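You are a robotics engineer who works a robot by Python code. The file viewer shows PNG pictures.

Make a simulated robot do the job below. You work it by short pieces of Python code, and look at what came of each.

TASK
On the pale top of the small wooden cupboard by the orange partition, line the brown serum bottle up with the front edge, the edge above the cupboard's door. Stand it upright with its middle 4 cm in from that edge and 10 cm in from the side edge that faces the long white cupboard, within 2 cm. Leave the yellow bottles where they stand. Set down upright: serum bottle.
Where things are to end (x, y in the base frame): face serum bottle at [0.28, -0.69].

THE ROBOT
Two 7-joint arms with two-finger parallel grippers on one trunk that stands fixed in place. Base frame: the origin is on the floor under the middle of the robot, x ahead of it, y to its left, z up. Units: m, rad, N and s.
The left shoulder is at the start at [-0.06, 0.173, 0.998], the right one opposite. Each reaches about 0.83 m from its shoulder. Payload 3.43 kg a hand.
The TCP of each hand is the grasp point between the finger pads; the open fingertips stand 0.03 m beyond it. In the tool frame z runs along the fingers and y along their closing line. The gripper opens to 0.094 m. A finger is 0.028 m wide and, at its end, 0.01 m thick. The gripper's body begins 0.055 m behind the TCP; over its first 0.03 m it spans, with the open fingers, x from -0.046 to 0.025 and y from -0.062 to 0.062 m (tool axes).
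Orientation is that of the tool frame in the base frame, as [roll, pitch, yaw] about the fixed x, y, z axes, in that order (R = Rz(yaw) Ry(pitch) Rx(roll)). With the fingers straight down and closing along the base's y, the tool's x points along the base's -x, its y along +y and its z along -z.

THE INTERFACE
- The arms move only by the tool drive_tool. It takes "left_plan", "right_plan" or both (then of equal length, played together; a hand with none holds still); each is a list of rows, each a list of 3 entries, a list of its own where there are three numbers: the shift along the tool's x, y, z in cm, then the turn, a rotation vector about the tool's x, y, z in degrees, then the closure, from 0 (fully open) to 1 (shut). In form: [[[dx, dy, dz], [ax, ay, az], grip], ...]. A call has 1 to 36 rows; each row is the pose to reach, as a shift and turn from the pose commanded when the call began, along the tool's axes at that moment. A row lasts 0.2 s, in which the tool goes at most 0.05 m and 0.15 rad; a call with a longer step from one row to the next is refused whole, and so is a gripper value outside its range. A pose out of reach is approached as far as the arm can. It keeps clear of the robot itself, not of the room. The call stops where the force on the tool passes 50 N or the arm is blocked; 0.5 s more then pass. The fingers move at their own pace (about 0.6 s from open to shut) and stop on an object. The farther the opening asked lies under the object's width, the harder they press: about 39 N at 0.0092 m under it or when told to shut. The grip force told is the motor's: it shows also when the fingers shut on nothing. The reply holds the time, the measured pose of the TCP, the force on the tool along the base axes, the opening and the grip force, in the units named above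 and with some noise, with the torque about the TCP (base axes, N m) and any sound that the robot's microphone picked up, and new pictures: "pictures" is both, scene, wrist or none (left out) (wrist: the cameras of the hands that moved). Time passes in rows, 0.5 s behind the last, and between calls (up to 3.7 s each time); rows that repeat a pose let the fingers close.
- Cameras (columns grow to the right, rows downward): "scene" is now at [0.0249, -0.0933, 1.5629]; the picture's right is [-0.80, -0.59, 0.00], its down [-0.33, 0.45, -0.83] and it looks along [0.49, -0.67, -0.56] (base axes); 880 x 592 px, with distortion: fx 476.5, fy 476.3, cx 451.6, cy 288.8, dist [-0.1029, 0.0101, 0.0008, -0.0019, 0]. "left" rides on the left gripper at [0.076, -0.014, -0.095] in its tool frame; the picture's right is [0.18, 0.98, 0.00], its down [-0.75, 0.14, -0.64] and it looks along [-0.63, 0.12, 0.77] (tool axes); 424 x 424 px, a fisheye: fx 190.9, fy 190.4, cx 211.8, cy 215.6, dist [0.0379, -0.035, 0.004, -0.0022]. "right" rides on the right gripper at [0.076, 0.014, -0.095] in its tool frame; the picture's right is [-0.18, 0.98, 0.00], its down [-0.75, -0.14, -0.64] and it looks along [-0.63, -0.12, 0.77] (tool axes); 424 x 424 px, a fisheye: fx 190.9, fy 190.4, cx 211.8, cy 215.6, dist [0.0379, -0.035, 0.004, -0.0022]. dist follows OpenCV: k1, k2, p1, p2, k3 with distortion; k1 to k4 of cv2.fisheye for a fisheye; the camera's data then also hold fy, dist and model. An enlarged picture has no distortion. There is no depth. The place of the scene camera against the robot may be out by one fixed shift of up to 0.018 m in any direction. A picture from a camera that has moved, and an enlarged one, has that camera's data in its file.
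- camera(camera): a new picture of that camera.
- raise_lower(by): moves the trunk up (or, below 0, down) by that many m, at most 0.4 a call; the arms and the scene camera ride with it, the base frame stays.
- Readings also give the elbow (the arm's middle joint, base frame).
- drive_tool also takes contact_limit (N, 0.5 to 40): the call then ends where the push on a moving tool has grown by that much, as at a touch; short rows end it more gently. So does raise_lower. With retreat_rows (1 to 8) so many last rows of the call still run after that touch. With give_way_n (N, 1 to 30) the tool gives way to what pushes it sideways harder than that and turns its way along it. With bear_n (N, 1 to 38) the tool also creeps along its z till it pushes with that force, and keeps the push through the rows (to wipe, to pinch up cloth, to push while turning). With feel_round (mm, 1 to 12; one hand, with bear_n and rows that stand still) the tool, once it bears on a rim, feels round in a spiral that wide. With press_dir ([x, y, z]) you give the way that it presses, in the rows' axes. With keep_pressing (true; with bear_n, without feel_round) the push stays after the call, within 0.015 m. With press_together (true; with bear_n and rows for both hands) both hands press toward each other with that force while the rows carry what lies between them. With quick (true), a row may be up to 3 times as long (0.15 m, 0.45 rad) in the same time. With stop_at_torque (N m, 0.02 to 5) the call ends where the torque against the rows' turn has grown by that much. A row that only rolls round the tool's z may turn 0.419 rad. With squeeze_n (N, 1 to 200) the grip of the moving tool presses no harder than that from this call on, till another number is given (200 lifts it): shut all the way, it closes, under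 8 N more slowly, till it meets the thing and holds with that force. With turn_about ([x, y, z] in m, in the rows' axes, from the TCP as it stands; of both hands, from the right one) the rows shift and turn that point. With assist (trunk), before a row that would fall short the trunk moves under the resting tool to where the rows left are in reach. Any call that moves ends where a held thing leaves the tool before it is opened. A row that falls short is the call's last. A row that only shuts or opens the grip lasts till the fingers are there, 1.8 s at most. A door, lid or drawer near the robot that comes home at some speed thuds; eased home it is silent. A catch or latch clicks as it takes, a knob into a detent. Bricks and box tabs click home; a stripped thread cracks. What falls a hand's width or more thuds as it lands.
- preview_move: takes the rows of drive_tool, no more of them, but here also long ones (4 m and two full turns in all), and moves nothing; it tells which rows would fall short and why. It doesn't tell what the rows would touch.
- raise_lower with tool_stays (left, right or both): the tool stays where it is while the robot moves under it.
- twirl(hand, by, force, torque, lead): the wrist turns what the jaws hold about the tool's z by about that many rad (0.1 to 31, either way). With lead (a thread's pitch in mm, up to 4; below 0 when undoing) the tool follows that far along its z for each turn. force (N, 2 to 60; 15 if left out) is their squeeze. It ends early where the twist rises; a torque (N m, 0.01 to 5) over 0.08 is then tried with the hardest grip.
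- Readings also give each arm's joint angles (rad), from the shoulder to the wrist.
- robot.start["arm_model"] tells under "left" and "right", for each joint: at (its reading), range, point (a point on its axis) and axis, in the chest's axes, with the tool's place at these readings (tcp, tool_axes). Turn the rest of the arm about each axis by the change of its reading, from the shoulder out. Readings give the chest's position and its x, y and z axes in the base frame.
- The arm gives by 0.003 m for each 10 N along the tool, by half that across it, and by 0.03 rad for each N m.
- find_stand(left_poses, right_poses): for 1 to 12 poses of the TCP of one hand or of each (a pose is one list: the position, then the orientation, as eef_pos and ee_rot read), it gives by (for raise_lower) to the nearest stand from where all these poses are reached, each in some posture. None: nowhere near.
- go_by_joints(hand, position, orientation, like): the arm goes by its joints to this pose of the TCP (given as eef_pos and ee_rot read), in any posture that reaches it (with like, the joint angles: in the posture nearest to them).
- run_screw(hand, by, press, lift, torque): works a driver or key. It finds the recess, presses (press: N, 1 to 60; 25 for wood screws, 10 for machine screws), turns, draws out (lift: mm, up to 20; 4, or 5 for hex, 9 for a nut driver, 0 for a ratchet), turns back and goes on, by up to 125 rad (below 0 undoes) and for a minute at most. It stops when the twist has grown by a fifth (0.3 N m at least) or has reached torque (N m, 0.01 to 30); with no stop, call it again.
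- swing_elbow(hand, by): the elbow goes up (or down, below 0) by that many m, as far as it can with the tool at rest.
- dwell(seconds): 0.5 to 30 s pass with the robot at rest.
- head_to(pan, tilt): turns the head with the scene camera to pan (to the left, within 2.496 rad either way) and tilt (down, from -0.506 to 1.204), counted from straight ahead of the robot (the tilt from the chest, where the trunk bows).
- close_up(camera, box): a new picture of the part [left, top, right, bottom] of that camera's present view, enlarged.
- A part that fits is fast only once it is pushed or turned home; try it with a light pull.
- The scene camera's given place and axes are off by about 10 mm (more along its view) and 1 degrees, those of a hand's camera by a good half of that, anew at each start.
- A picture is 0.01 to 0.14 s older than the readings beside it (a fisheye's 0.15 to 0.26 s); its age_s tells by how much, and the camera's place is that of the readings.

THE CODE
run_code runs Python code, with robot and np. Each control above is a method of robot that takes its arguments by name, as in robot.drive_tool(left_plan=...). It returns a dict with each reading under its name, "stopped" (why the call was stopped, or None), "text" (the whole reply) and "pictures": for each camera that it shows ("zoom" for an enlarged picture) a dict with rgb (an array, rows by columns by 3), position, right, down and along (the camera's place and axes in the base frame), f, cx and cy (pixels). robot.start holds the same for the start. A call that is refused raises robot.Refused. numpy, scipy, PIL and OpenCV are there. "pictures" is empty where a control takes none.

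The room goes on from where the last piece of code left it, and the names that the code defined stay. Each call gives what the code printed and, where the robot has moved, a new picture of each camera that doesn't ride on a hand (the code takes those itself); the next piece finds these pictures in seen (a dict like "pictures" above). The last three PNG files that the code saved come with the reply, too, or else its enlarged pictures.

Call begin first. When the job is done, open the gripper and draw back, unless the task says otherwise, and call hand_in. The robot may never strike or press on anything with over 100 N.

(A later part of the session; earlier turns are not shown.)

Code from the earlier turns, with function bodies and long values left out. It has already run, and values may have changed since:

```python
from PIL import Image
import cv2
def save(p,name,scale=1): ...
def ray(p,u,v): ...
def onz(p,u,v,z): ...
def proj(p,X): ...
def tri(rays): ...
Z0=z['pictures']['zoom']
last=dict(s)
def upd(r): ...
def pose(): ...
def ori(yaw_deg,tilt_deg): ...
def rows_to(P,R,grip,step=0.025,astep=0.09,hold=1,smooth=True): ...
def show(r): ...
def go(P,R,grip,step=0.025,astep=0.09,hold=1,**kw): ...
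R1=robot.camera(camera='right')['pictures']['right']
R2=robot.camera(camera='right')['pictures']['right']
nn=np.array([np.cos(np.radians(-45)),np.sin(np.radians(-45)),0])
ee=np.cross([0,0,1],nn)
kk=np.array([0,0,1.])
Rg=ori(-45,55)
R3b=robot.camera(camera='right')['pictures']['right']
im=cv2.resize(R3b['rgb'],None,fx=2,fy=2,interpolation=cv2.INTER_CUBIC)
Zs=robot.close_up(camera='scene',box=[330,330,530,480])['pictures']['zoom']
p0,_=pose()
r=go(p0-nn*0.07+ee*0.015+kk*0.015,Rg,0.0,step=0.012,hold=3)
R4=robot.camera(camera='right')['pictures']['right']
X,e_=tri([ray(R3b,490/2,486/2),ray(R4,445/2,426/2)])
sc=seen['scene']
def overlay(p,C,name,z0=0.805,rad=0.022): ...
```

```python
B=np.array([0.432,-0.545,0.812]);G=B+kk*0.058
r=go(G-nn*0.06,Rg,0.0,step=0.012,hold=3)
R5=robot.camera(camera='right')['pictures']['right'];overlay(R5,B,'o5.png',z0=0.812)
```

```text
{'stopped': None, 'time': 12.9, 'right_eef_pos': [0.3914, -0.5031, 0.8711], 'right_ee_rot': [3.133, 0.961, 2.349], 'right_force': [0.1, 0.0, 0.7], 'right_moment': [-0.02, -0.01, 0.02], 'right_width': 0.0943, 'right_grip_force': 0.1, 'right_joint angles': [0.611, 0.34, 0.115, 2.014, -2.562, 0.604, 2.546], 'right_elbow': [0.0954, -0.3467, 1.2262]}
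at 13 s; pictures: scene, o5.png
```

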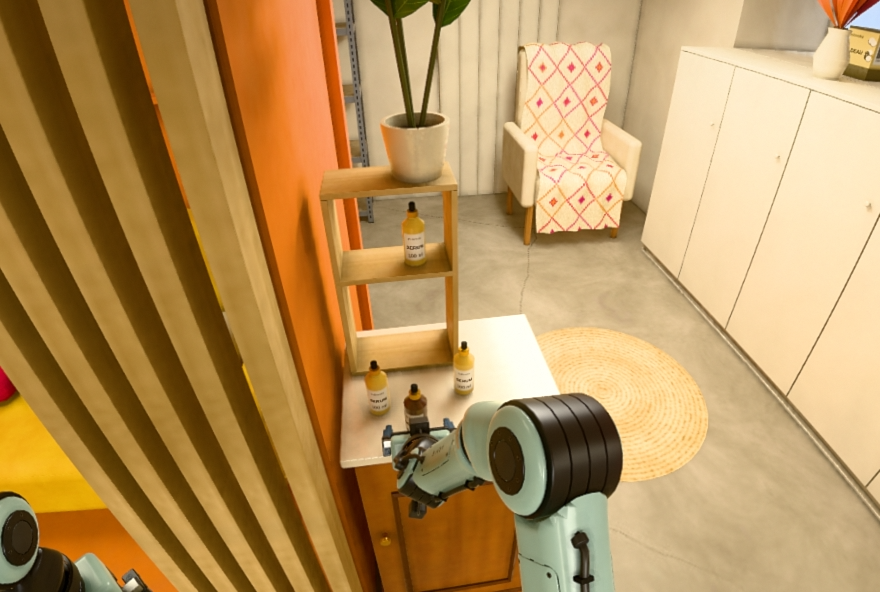

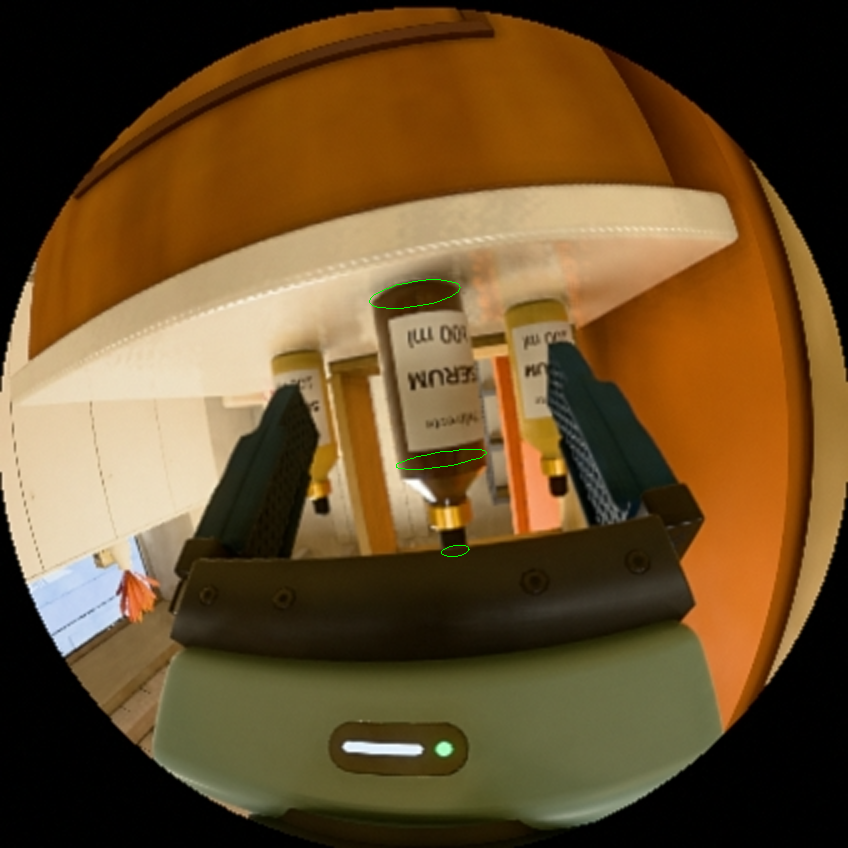

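```python
B=np.array([0.433,-0.545,0.812]);G=B+kk*0.056
print(robot.preview_move(right_plan=rows_to(G,Rg,0,step=0.008))['text'])
r=go(G,Rg,0.0,step=0.008,hold=2,contact_limit=4)
R6=robot.camera(camera='right')['pictures']['right'];overlay(R6,B,'o6.png',z0=0.812)
```

```text
every row is in reach
{'stopped': None, 'time': 15.9, 'right_eef_pos': [0.4331, -0.5443, 0.8668], 'right_ee_rot': [-3.135, 0.96, 2.364], 'right_force': [-0.5, -0.3, -1.1], 'right_moment': [0.01, 0.02, 0.0], 'right_width': 0.0943, 'right_grip_force': 0.0, 'right_joint angles': [0.592, 0.454, 0.07, 1.758, -2.457, 0.475, 2.407], 'right_elbow': [0.1199, -0.3589, 1.1986]}
at 16 s; pictures: scene, o6.png
```

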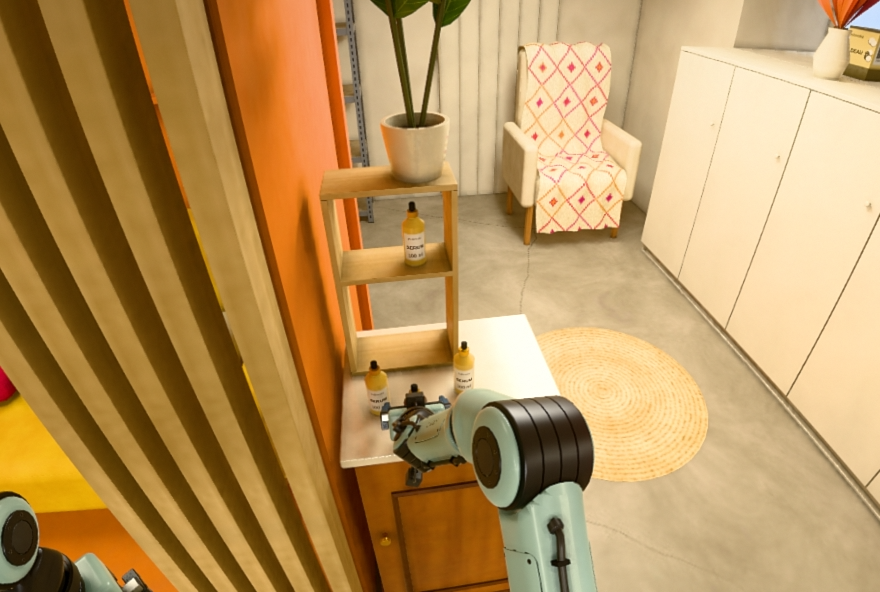

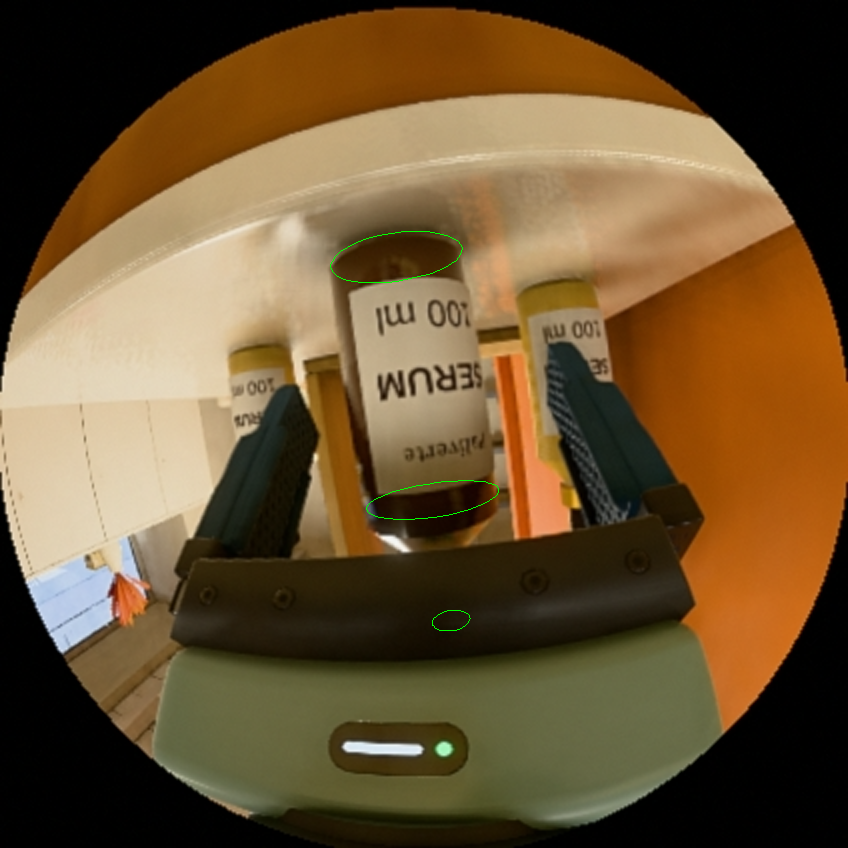

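```python
r=upd(robot.drive_tool(right_plan=[[[0,0,0],[0,0,0],g] for g in (0.2,0.35,0.45,0.55,0.7,1,1,1,1,1)],squeeze_n=20));show(r)
print([l for l in r['text'].split('\n') if 'sound' in l or 'mean' in l])
R7=robot.camera(camera='right')['pictures']['right'];overlay(R7,B,'o7.png',z0=0.812)
Pg,Rgm=pose()
```

```text
{'stopped': None, 'time': 19.7, 'right_eef_pos': [0.4331, -0.5448, 0.8669], 'right_ee_rot': [-3.136, 0.961, 2.361], 'right_force': [-0.8, -0.2, 0.1], 'right_moment': [0.0, -0.02, 0.04], 'right_width': 0.0476, 'right_grip_force': 19.1, 'right_joint angles': [0.593, 0.454, 0.07, 1.756, -2.459, 0.473, 2.407], 'right_elbow': [0.1174, -0.3552, 1.2002]}
['left_mean force: [-0.08, 0.03, 0.07]', 'right_mean force: [0.04, -0.02, 0.0]']
at 20 s; pictures: scene, o7.png
```

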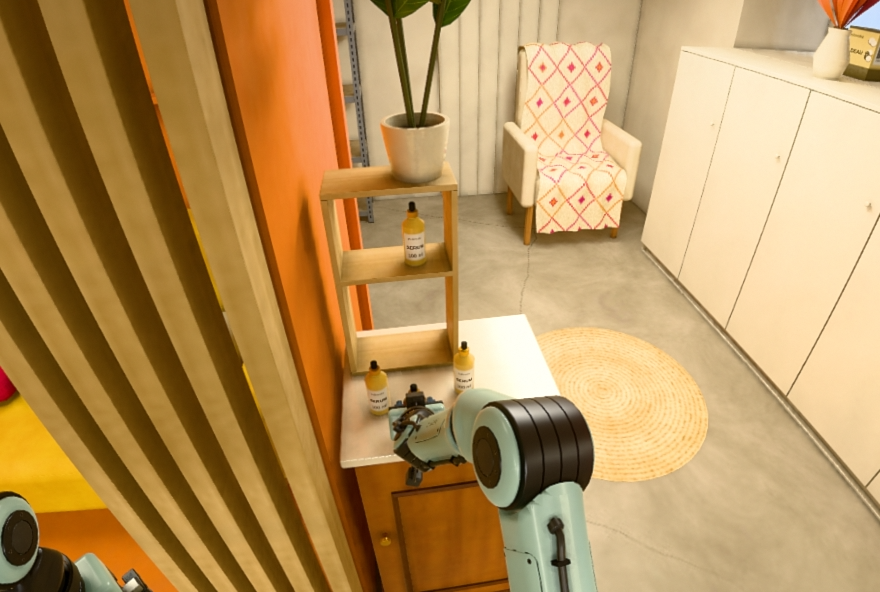

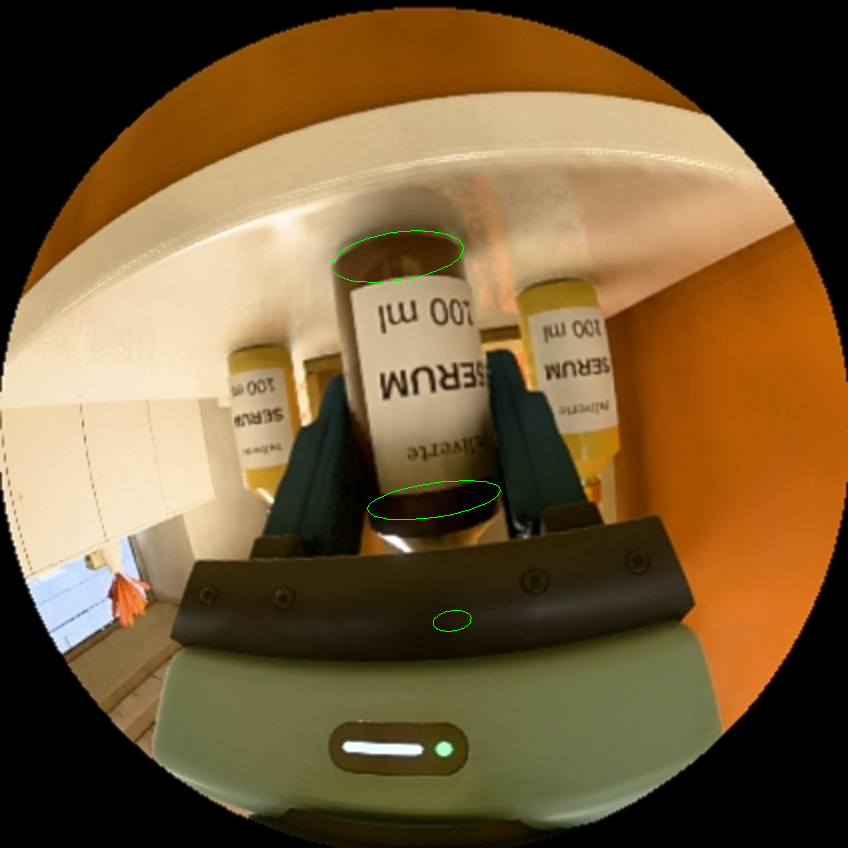

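```python
r=go(Pg+kk*0.04,Rg,1,step=0.008,hold=4)
print([l for l in r['text'].split('\n') if 'sound' in l or 'mean' in l])
R8=robot.camera(camera='right')['pictures']['right'];overlay(R8,B+(pose()[0]-Pg),'o8.png',z0=0.812+pose()[0][2]-Pg[2])
for yw in (-45,-30,-20,-12):
    print(yw,robot.preview_move(right_plan=rows_to([0.276,-0.688,Pg[2]+0.04],ori(yw,55),1,step=0.012))['text'])
# silhouette fit of the bottle's place, from the views taken before the grasp
from scipy.optimize import least_squares
sil=[(R3b,[(386,230),(521,215)]),(R4,[(381,260),(462,245)]),(R5,[(386,370),(476,360)]),(R6,[(351,380),(484,365)])]
def f(x):
    out=[]
    for p,uv in sil:
        for u,v in uv:
            o,d=ray(p,u/2-0.25,v/2-0.25);d=d[:2]/np.linalg.norm(d[:2]);w=x[:2]-o[:2]
            out.append(abs(d[0]*w[1]-d[1]*w[0])-x[2])
    return out
q=least_squares(f,[0.433,-0.545,0.023]);print(q.x,q.fun.round(4))
q=least_squares(lambda x:f(np.r_[x,0.0242]),[0.433,-0.545]);print(q.x,q.fun.round(4))
```

```text
{'stopped': None, 'time': 21.8, 'right_eef_pos': [0.4325, -0.5446, 0.9081], 'right_ee_rot': [-3.134, 0.962, 2.364], 'right_force': [0.4, -0.3, -1.6], 'right_moment': [-0.01, -0.03, 0.0], 'right_width': 0.0476, 'right_grip_force': 19.4, 'right_joint angles': [0.539, 0.367, 0.024, 1.752, -2.3, 0.408, 2.262], 'right_elbow': [0.1034, -0.3437, 1.2228]}
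['left_mean force: [0.09, -0.01, 0.19]', 'right_mean force: [-0.2, 0.26, -1.33]']
-45 every row is in reach
-30 every row is in reach
-20 every row is in reach
-12 every row is in reach
[ 0.43697072 -0.54857333  0.02236732] [ 0.0012  0.0006  0.0002 -0.0013 -0.001   0.0004 -0.0004  0.0003]
[ 0.44395988 -0.55626413] [ 0.0003  0.0017 -0.0005 -0.002  -0.0013 -0.0005  0.0002 -0.0004]
at 22 s; pictures: scene, o8.png
```

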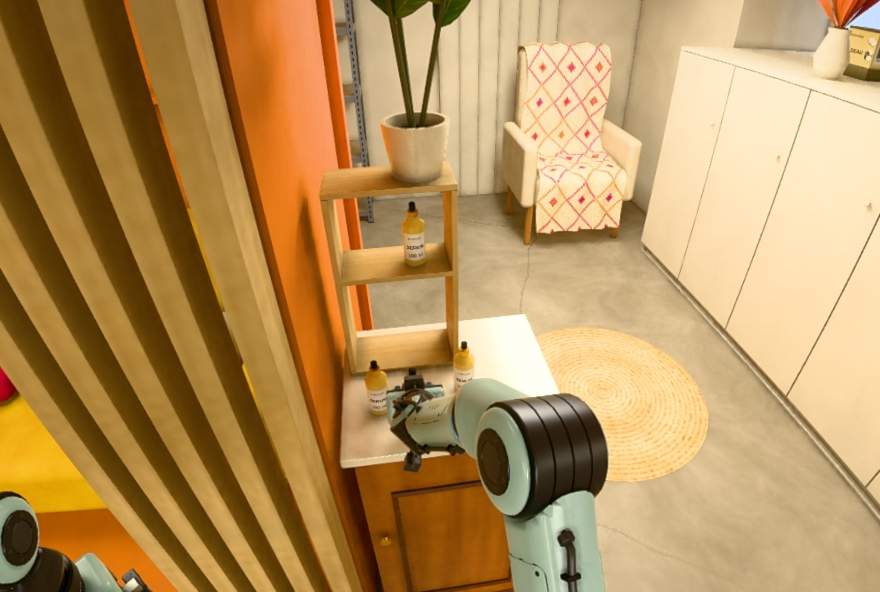

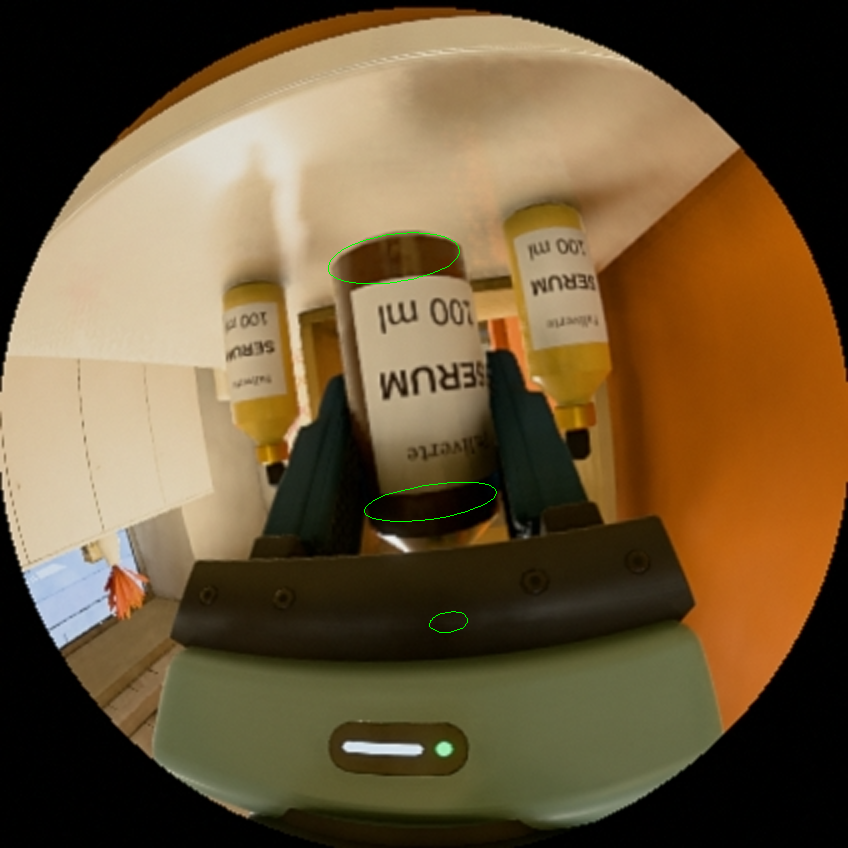

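```python
yw=-23;Rt=ori(yw,55);nt=np.array([np.cos(np.radians(yw)),np.sin(np.radians(yw)),0])
T=np.array([0.281,-0.691,Pg[2]])-nt*0.007
r=go(T+kk*0.035,Rt,1,step=0.012,hold=4)
print([l for l in r['text'].split('\n') if 'sound' in l or 'mean' in l])
R9=robot.camera(camera='right')['pictures']['right'];save(R9,'r9.png',2)
```

```text
{'stopped': None, 'time': 26.3, 'right_eef_pos': [0.2751, -0.6874, 0.8999], 'right_ee_rot': [3.129, 0.956, 2.732], 'right_force': [-0.7, 0.3, -1.9], 'right_moment': [-0.01, 0.0, -0.01], 'right_width': 0.0476, 'right_grip_force': 19.3, 'right_joint angles': [1.946, 0.675, 1.196, 1.593, -2.721, -0.175, 1.759], 'right_elbow': [-0.0802, -0.4541, 1.1603]}
['left_mean force: [-0.04, -0.08, -0.32]', 'right_mean force: [-0.21, 0.09, -1.57]']
at 26 s; pictures: scene, r9.png
```

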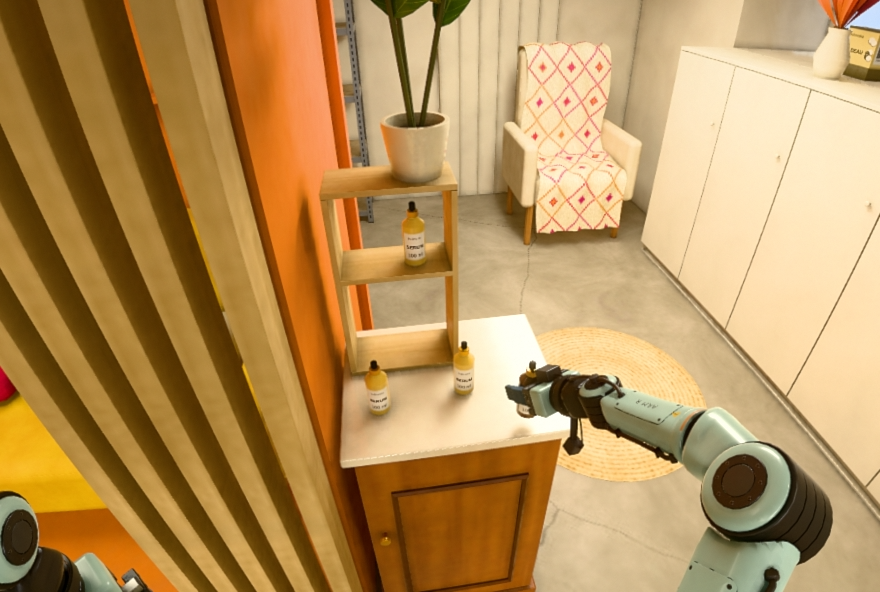

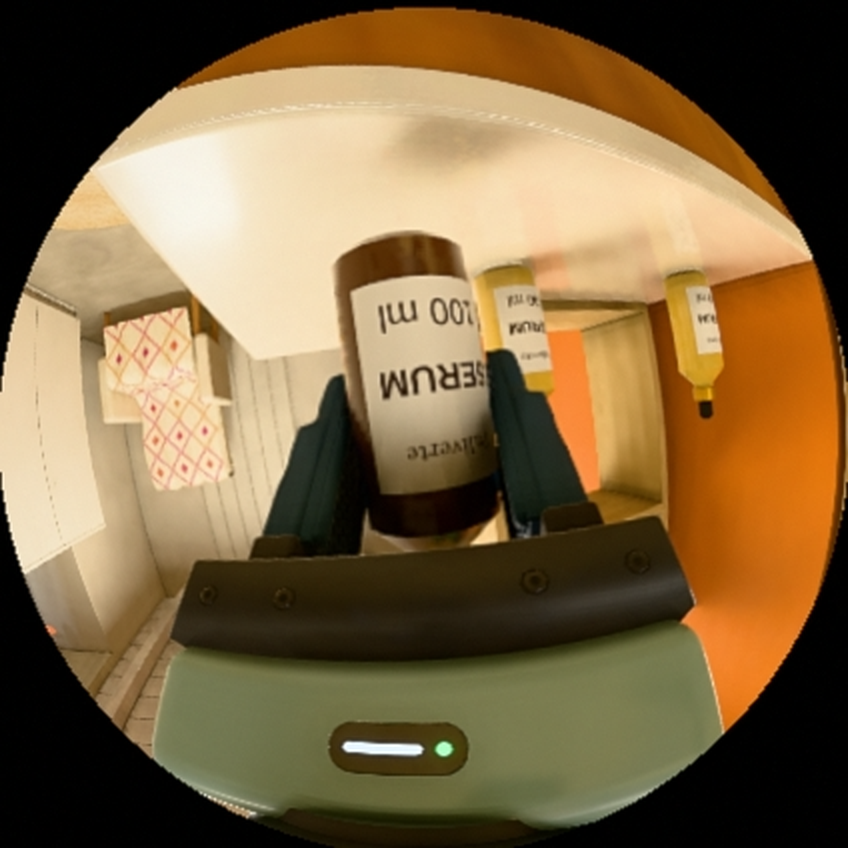

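```python
X,e_=tri([ray(R1,225/2,321/2),ray(R2,123/2,334/2),ray(R9,98/2,167/2),ray(R4,20/2,320/2),ray(R5,9/2,403/2)]);print('corner',X.round(4),np.round(e_,4))
Bc=pose()[0]+nt*0.007
for h in (0.805,0.81,0.815):
    c=onz(R9,98/2,167/2,h);f1=onz(R9,330/2,104/2,h);f2=onz(R9,560/2,131/2,h);s1=onz(R9,200/2,296/2,h)
    ed=(f2-c)/np.linalg.norm(f2-c);nd=np.cross(ed,kk)
    print(h,c.round(3),f1.round(3),f2.round(3),s1.round(3),'in from side',((Bc-c)@ed).round(4),'in from front',((Bc-f1)@nd).round(4))
print(robot.preview_move(right_plan=rows_to(T-kk*0.006,Rt,1,step=0.004))['text'])
```

```text
corner [ 0.1827 -0.7279  0.8092] [0.0024 0.0022 0.003  0.0029 0.0041]
0.805 [ 0.187 -0.734  0.805] [ 0.235 -0.679  0.805] [ 0.291 -0.625  0.805] [ 0.284 -0.834  0.805] in from side 0.0973 in from front 0.0416
0.81 [ 0.186 -0.728  0.81 ] [ 0.231 -0.676  0.81 ] [ 0.284 -0.625  0.81 ] [ 0.278 -0.822  0.81 ] in from side 0.0937 in from front 0.0463
0.815 [ 0.184 -0.722  0.815] [ 0.227 -0.673  0.815] [ 0.277 -0.625  0.815] [ 0.271 -0.81   0.815] in from side 0.0901 in from front 0.0511
every row is in reach
at 26 s; pictures: scene
```

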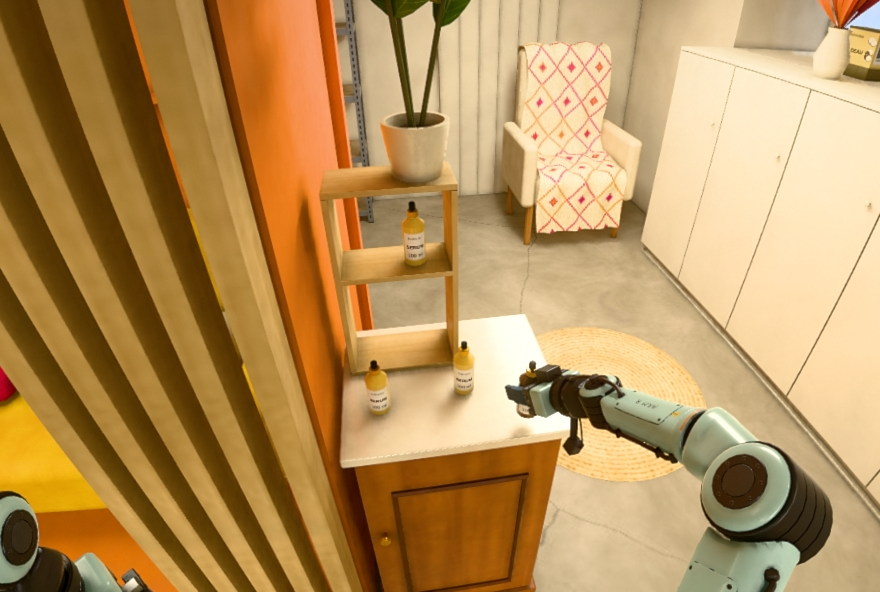

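```python
T=np.array([0.281,-0.688,Pg[2]])-nt*0.007
r=go(T+kk*0.012,Rt,1,step=0.005,hold=3)
r=go(T-kk*0.005,Rt,1,step=0.0015,hold=2,contact_limit=3)
print(r['text'])
r=upd(robot.dwell(seconds=1));show(r);print([l for l in r['text'].split('\n') if 'sound' in l or 'mean' in l])
R10=robot.camera(camera='right')['pictures']['right'];save(R10,'r10.png',2)
```

```text
{'stopped': None, 'time': 28.0, 'right_eef_pos': [0.2744, -0.6872, 0.8802], 'right_ee_rot': [3.136, 0.963, 2.738], 'right_force': [0.3, -0.4, -1.7], 'right_moment': [0.02, -0.01, 0.0], 'right_width': 0.0476, 'right_grip_force': 19.1, 'right_joint angles': [1.922, 0.712, 1.166, 1.607, -2.501, -0.14, 1.504], 'right_elbow': [-0.0829, -0.4605, 1.1486]}
{'stopped': "stopped in row 11 (right hand): the force on the tool changed by as much as was asked; the commanded pose now lies on the row's line, as far along as the tool got", 'time': 30.8, 'right_eef_pos': [0.2748, -0.6851, 0.8682], 'right_ee_rot': [3.141, 0.962, 2.738], 'right_force': [-0.3, -0.7, 0.2], 'right_moment': [-0.01, 0.01, -0.06], 'right_width': 0.0476, 'right_grip_force': 19.1, 'right_joint angles': [1.904, 0.733, 1.152, 1.611, -2.414, -0.117, 1.401], 'right_elbow': [-0.0831, -0.4633, 1.1416]}
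time: 30.8
left_eef_pos: [0.3632, -0.013, 1.0484]
left_ee_rot: [-3.141, 0.0, -3.14]
left_force: [0.2, -0.2, 0.2]
left_moment: [0.01, 0.0, 0.0]
left_width: 0.0941
left_grip_force: 0.0
left_joint angles: [-0.684, 0.468, -0.068, 1.353, -0.344, 1.414, 0.667]
left_elbow: [0.1204, 0.1627, 1.2673]
right_eef_pos: [0.2748, -0.6851, 0.8682]
right_ee_rot: [3.141, 0.962, 2.738]
right_force: [-0.3, -0.7, 0.2]
right_moment: [-0.01, 0.01, -0.06]
right_width: 0.0476
right_grip_force: 19.1
right_joint angles: [1.904, 0.733, 1.152, 1.611, -2.414, -0.117, 1.401]
right_elbow: [-0.0831, -0.4633, 1.1416]
right joints allow a turn about the tool's z of: [2.094, -4.712]
trunk travel left (down, up): [-0.275, 0.06]
chest position: [-0.0892, -0.0004, 1.0035]
chest axes: [[0.9891, 0.0, -0.1472], [0.0, 1.0, 0.0], [0.1472, 0.0, 0.9891]]
head pan, tilt: [-0.935, 0.593]
stopped in row 11 (right hand): the force on the tool changed by as much as was asked; the commanded pose now lies on the row's line, as far along as the tool got
{'stopped': None, 'time': 31.8, 'right_eef_pos': [0.2748, -0.6851, 0.8682], 'right_ee_rot': [3.141, 0.962, 2.738], 'right_force': [0.1, 0.2, 0.9], 'right_moment': [0.0, 0.02, 0.0], 'right_width': 0.0476, 'right_grip_force': 18.5, 'right_joint angles': [1.904, 0.733, 1.152, 1.611, -2.414, -0.117, 1.401], 'right_elbow': [-0.0831, -0.4633, 1.1416]}
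['left_mean force: [-0.11, 0.04, -0.03]', 'right_mean force: [0.06, -0.07, -0.22]']
at 32 s; pictures: scene, r10.png
```

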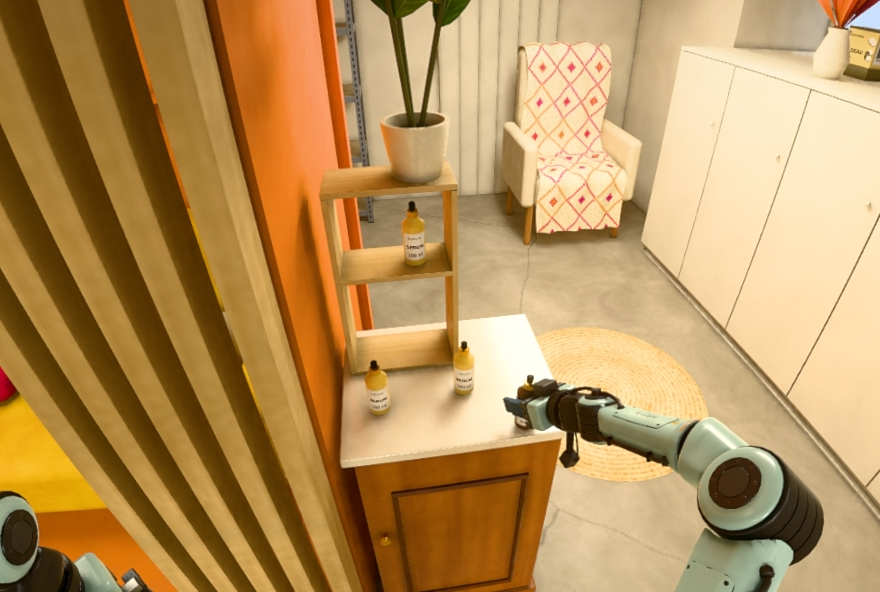

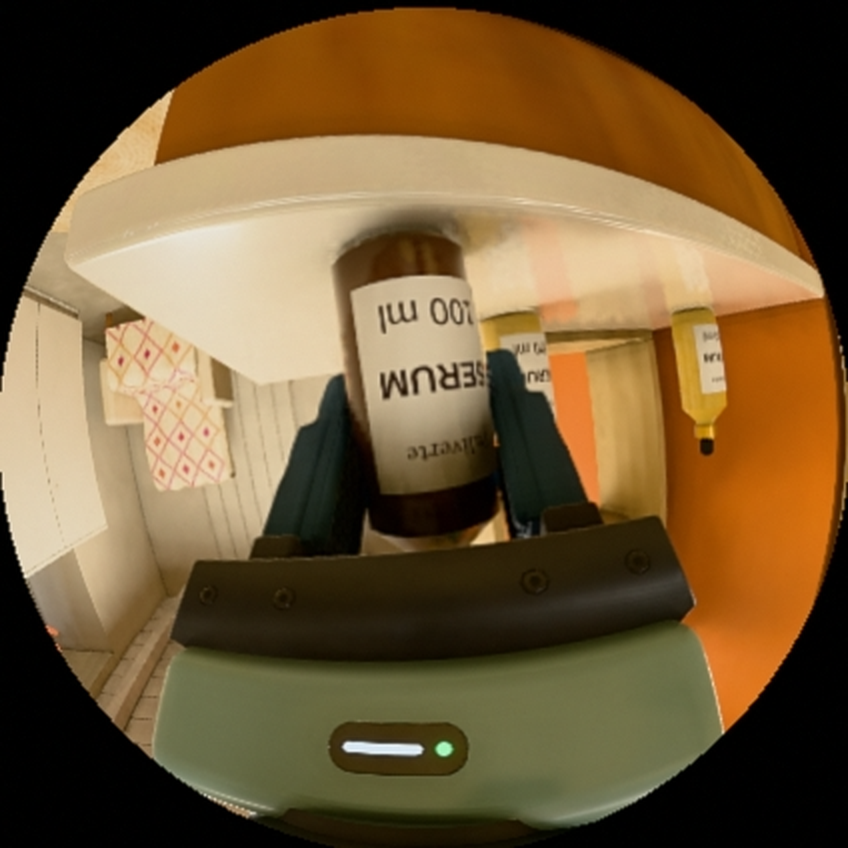

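```python
r=upd(robot.drive_tool(right_plan=[[[0,0,0],[0,0,0],g] for g in (0.55,0.48,0.42,0.3,0.15,0,0,0)]));show(r)
print([l for l in r['text'].split('\n') if 'sound' in l or 'mean' in l])
Pp=pose()[0]
if r['right_width']>0.085:
    P=Pp-nt*0.085+kk*0.03
    print(robot.preview_move(right_plan=rows_to(P,Rt,0,step=0.01))['text'])
    r=go(P,Rt,0,step=0.01,hold=2,contact_limit=5)
    print([l for l in r['text'].split('\n') if 'sound' in l or 'mean' in l])
R11=robot.camera(camera='right')['pictures']['right'];save(R11,'r11.png',2)
```

```text
{'stopped': None, 'time': 33.8, 'right_eef_pos': [0.2748, -0.6851, 0.8683], 'right_ee_rot': [3.141, 0.962, 2.738], 'right_force': [-0.3, -0.1, -0.9], 'right_moment': [0.01, 0.01, -0.01], 'right_width': 0.0937, 'right_grip_force': 0.0, 'right_joint angles': [1.904, 0.733, 1.152, 1.611, -2.414, -0.117, 1.401], 'right_elbow': [-0.0831, -0.4633, 1.1416]}
['left_mean force: [-0.02, 0.09, 0.05]', 'right_mean force: [-0.27, -0.27, -0.1]']
every row is in reach
{'stopped': None, 'time': 38.0, 'right_eef_pos': [0.1954, -0.6512, 0.8983], 'right_ee_rot': [-3.137, 0.957, 2.745], 'right_force': [0.0, 0.4, 0.3], 'right_moment': [-0.01, 0.0, -0.05], 'right_width': 0.0937, 'right_grip_force': 0.1, 'right_joint angles': [2.248, 0.543, 1.234, 1.873, -1.833, -0.297, 0.871], 'right_elbow': [-0.1147, -0.4148, 1.2068]}
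['left_mean force: [-0.1, -0.35, 0.38]', 'right_mean force: [0.09, -0.16, 0.11]']
at 38 s; pictures: scene, r11.png
```

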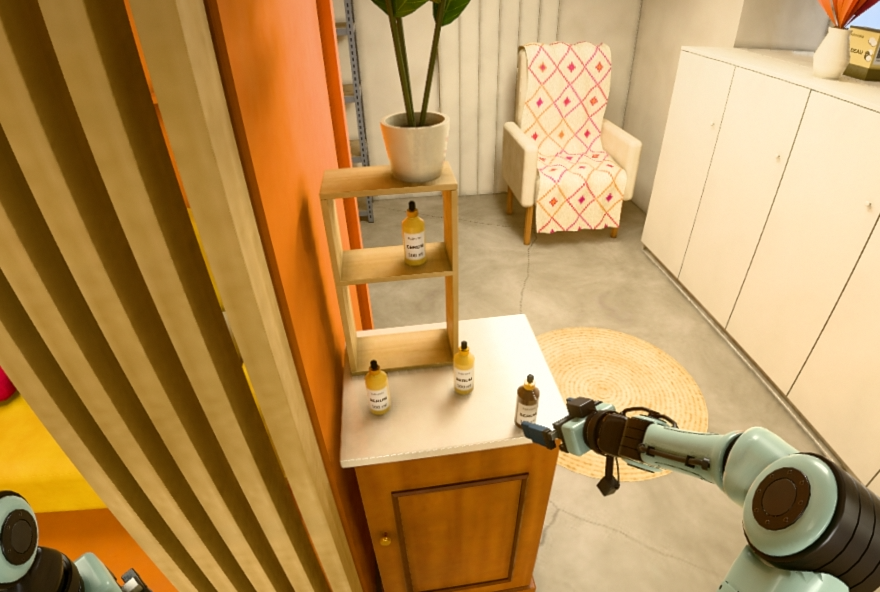

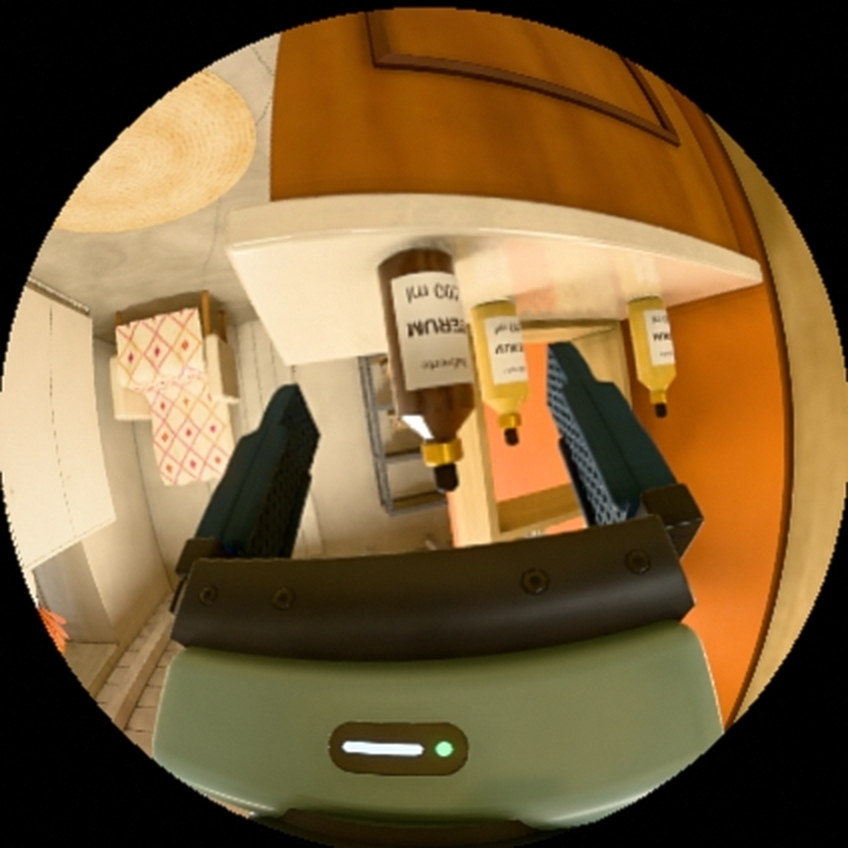

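```python
P=np.array([0.13,-0.66,1.0]);R=ori(-23,35)
print(robot.preview_move(right_plan=rows_to(P,R,0,step=0.015,astep=0.06))['text'])
r=go(P,R,0,step=0.015,astep=0.06,hold=2)
r=upd(robot.dwell(seconds=3));print([l for l in r['text'].split('\n') if 'sound' in l or 'mean' in l])
R12=robot.camera(camera='right')['pictures']['right'];save(R12,'r12.png',2)
Zf=robot.close_up(camera='scene',box=[320,300,600,490])['pictures']['zoom'];save(Zf,'zf.png')
```

```text
every row is in reach
{'stopped': None, 'time': 40.3, 'right_eef_pos': [0.1311, -0.6606, 0.9991], 'right_ee_rot': [-3.141, 0.61, 2.737], 'right_force': [0.5, -0.4, -0.5], 'right_moment': [0.01, -0.01, 0.01], 'right_width': 0.0937, 'right_grip_force': 0.0, 'right_joint angles': [1.981, 0.077, 0.611, 1.623, -2.405, -0.864, 1.724], 'right_elbow': [-0.0191, -0.3396, 1.2761]}
['left_mean force: [0.04, 0.2, 0.11]', 'right_mean force: [-0.06, 0.12, 0.07]']
at 43 s; pictures: scene, r12.png, zf.png
```

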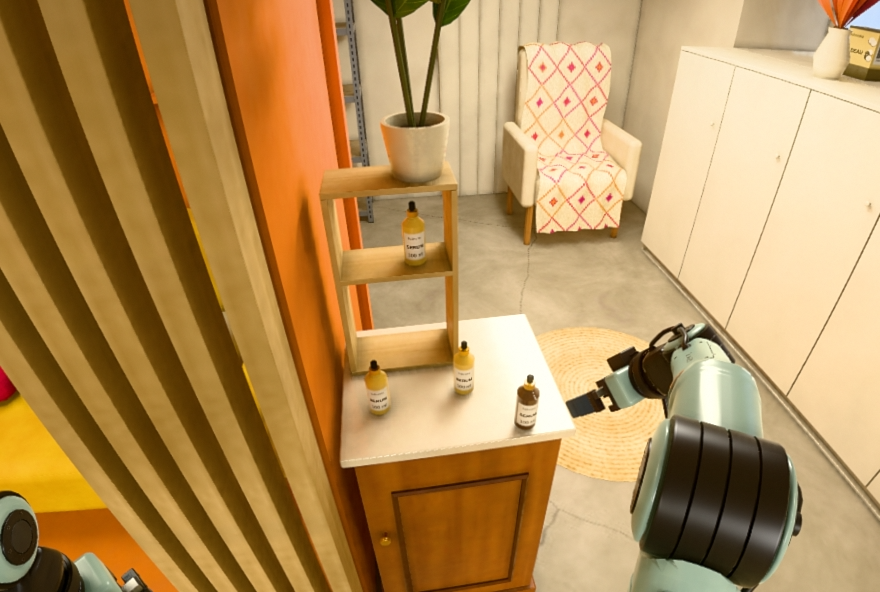

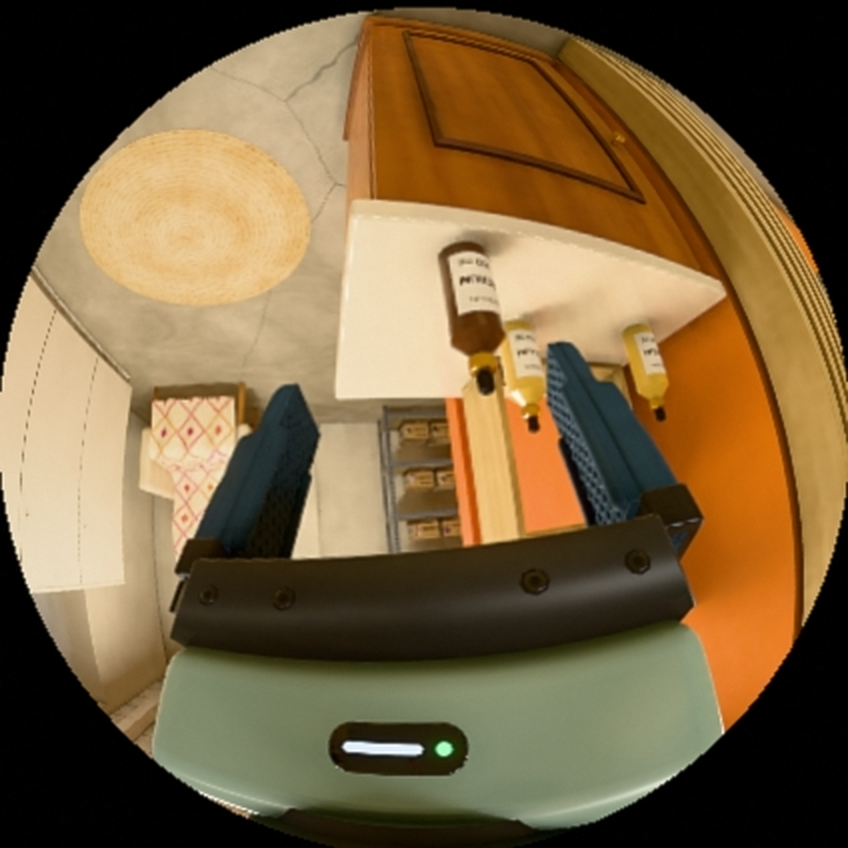

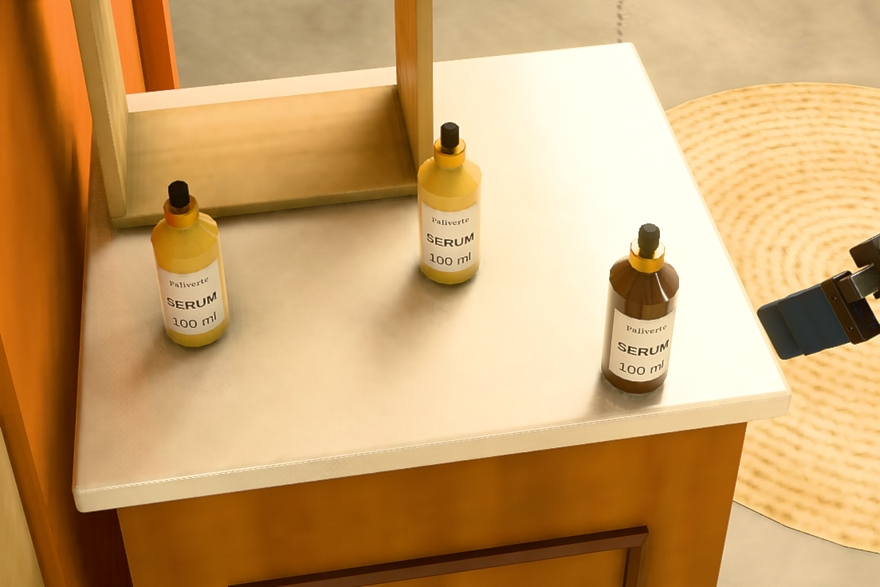

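```python
h=0.81
def meas(p,corner,front,side,basefront):
    c=onz(p,*corner,h);f_=onz(p,*front,h);s_=onz(p,*side,h);b=onz(p,*basefront,h)
    d=b-p['position'];d[2]=0;b=b+0.023*d/np.linalg.norm(d)
    dist=lambda a:abs(np.cross((a-c)/np.linalg.norm(a-c),b-c)[2])
    print('middle',b[:2].round(3),'from front',round(dist(f_),3),'from side',round(dist(s_),3))
meas(Zf,(791,391),(76,490),(632,43),(632,393))
meas(R12,(353/2,213/2),(726/2,293/2),(335/2,399/2),(461/2,241/2))
print('cap',tri([ray(R11,448/2,491/2),ray(R12,487/2,390/2)]))
```

```text
middle [ 0.284 -0.696] from front 0.037 from side 0.095
middle [ 0.28  -0.686] from front 0.041 from side 0.101
cap (array([ 0.26779994, -0.68382147,  0.94055588]), [np.float64(0.0005093352468172448), np.float64(0.0005093352468171172)])
at 43 s; pictures: none, as the robot has not moved
```

Request:
hand_in()

```text
Handed in.
```

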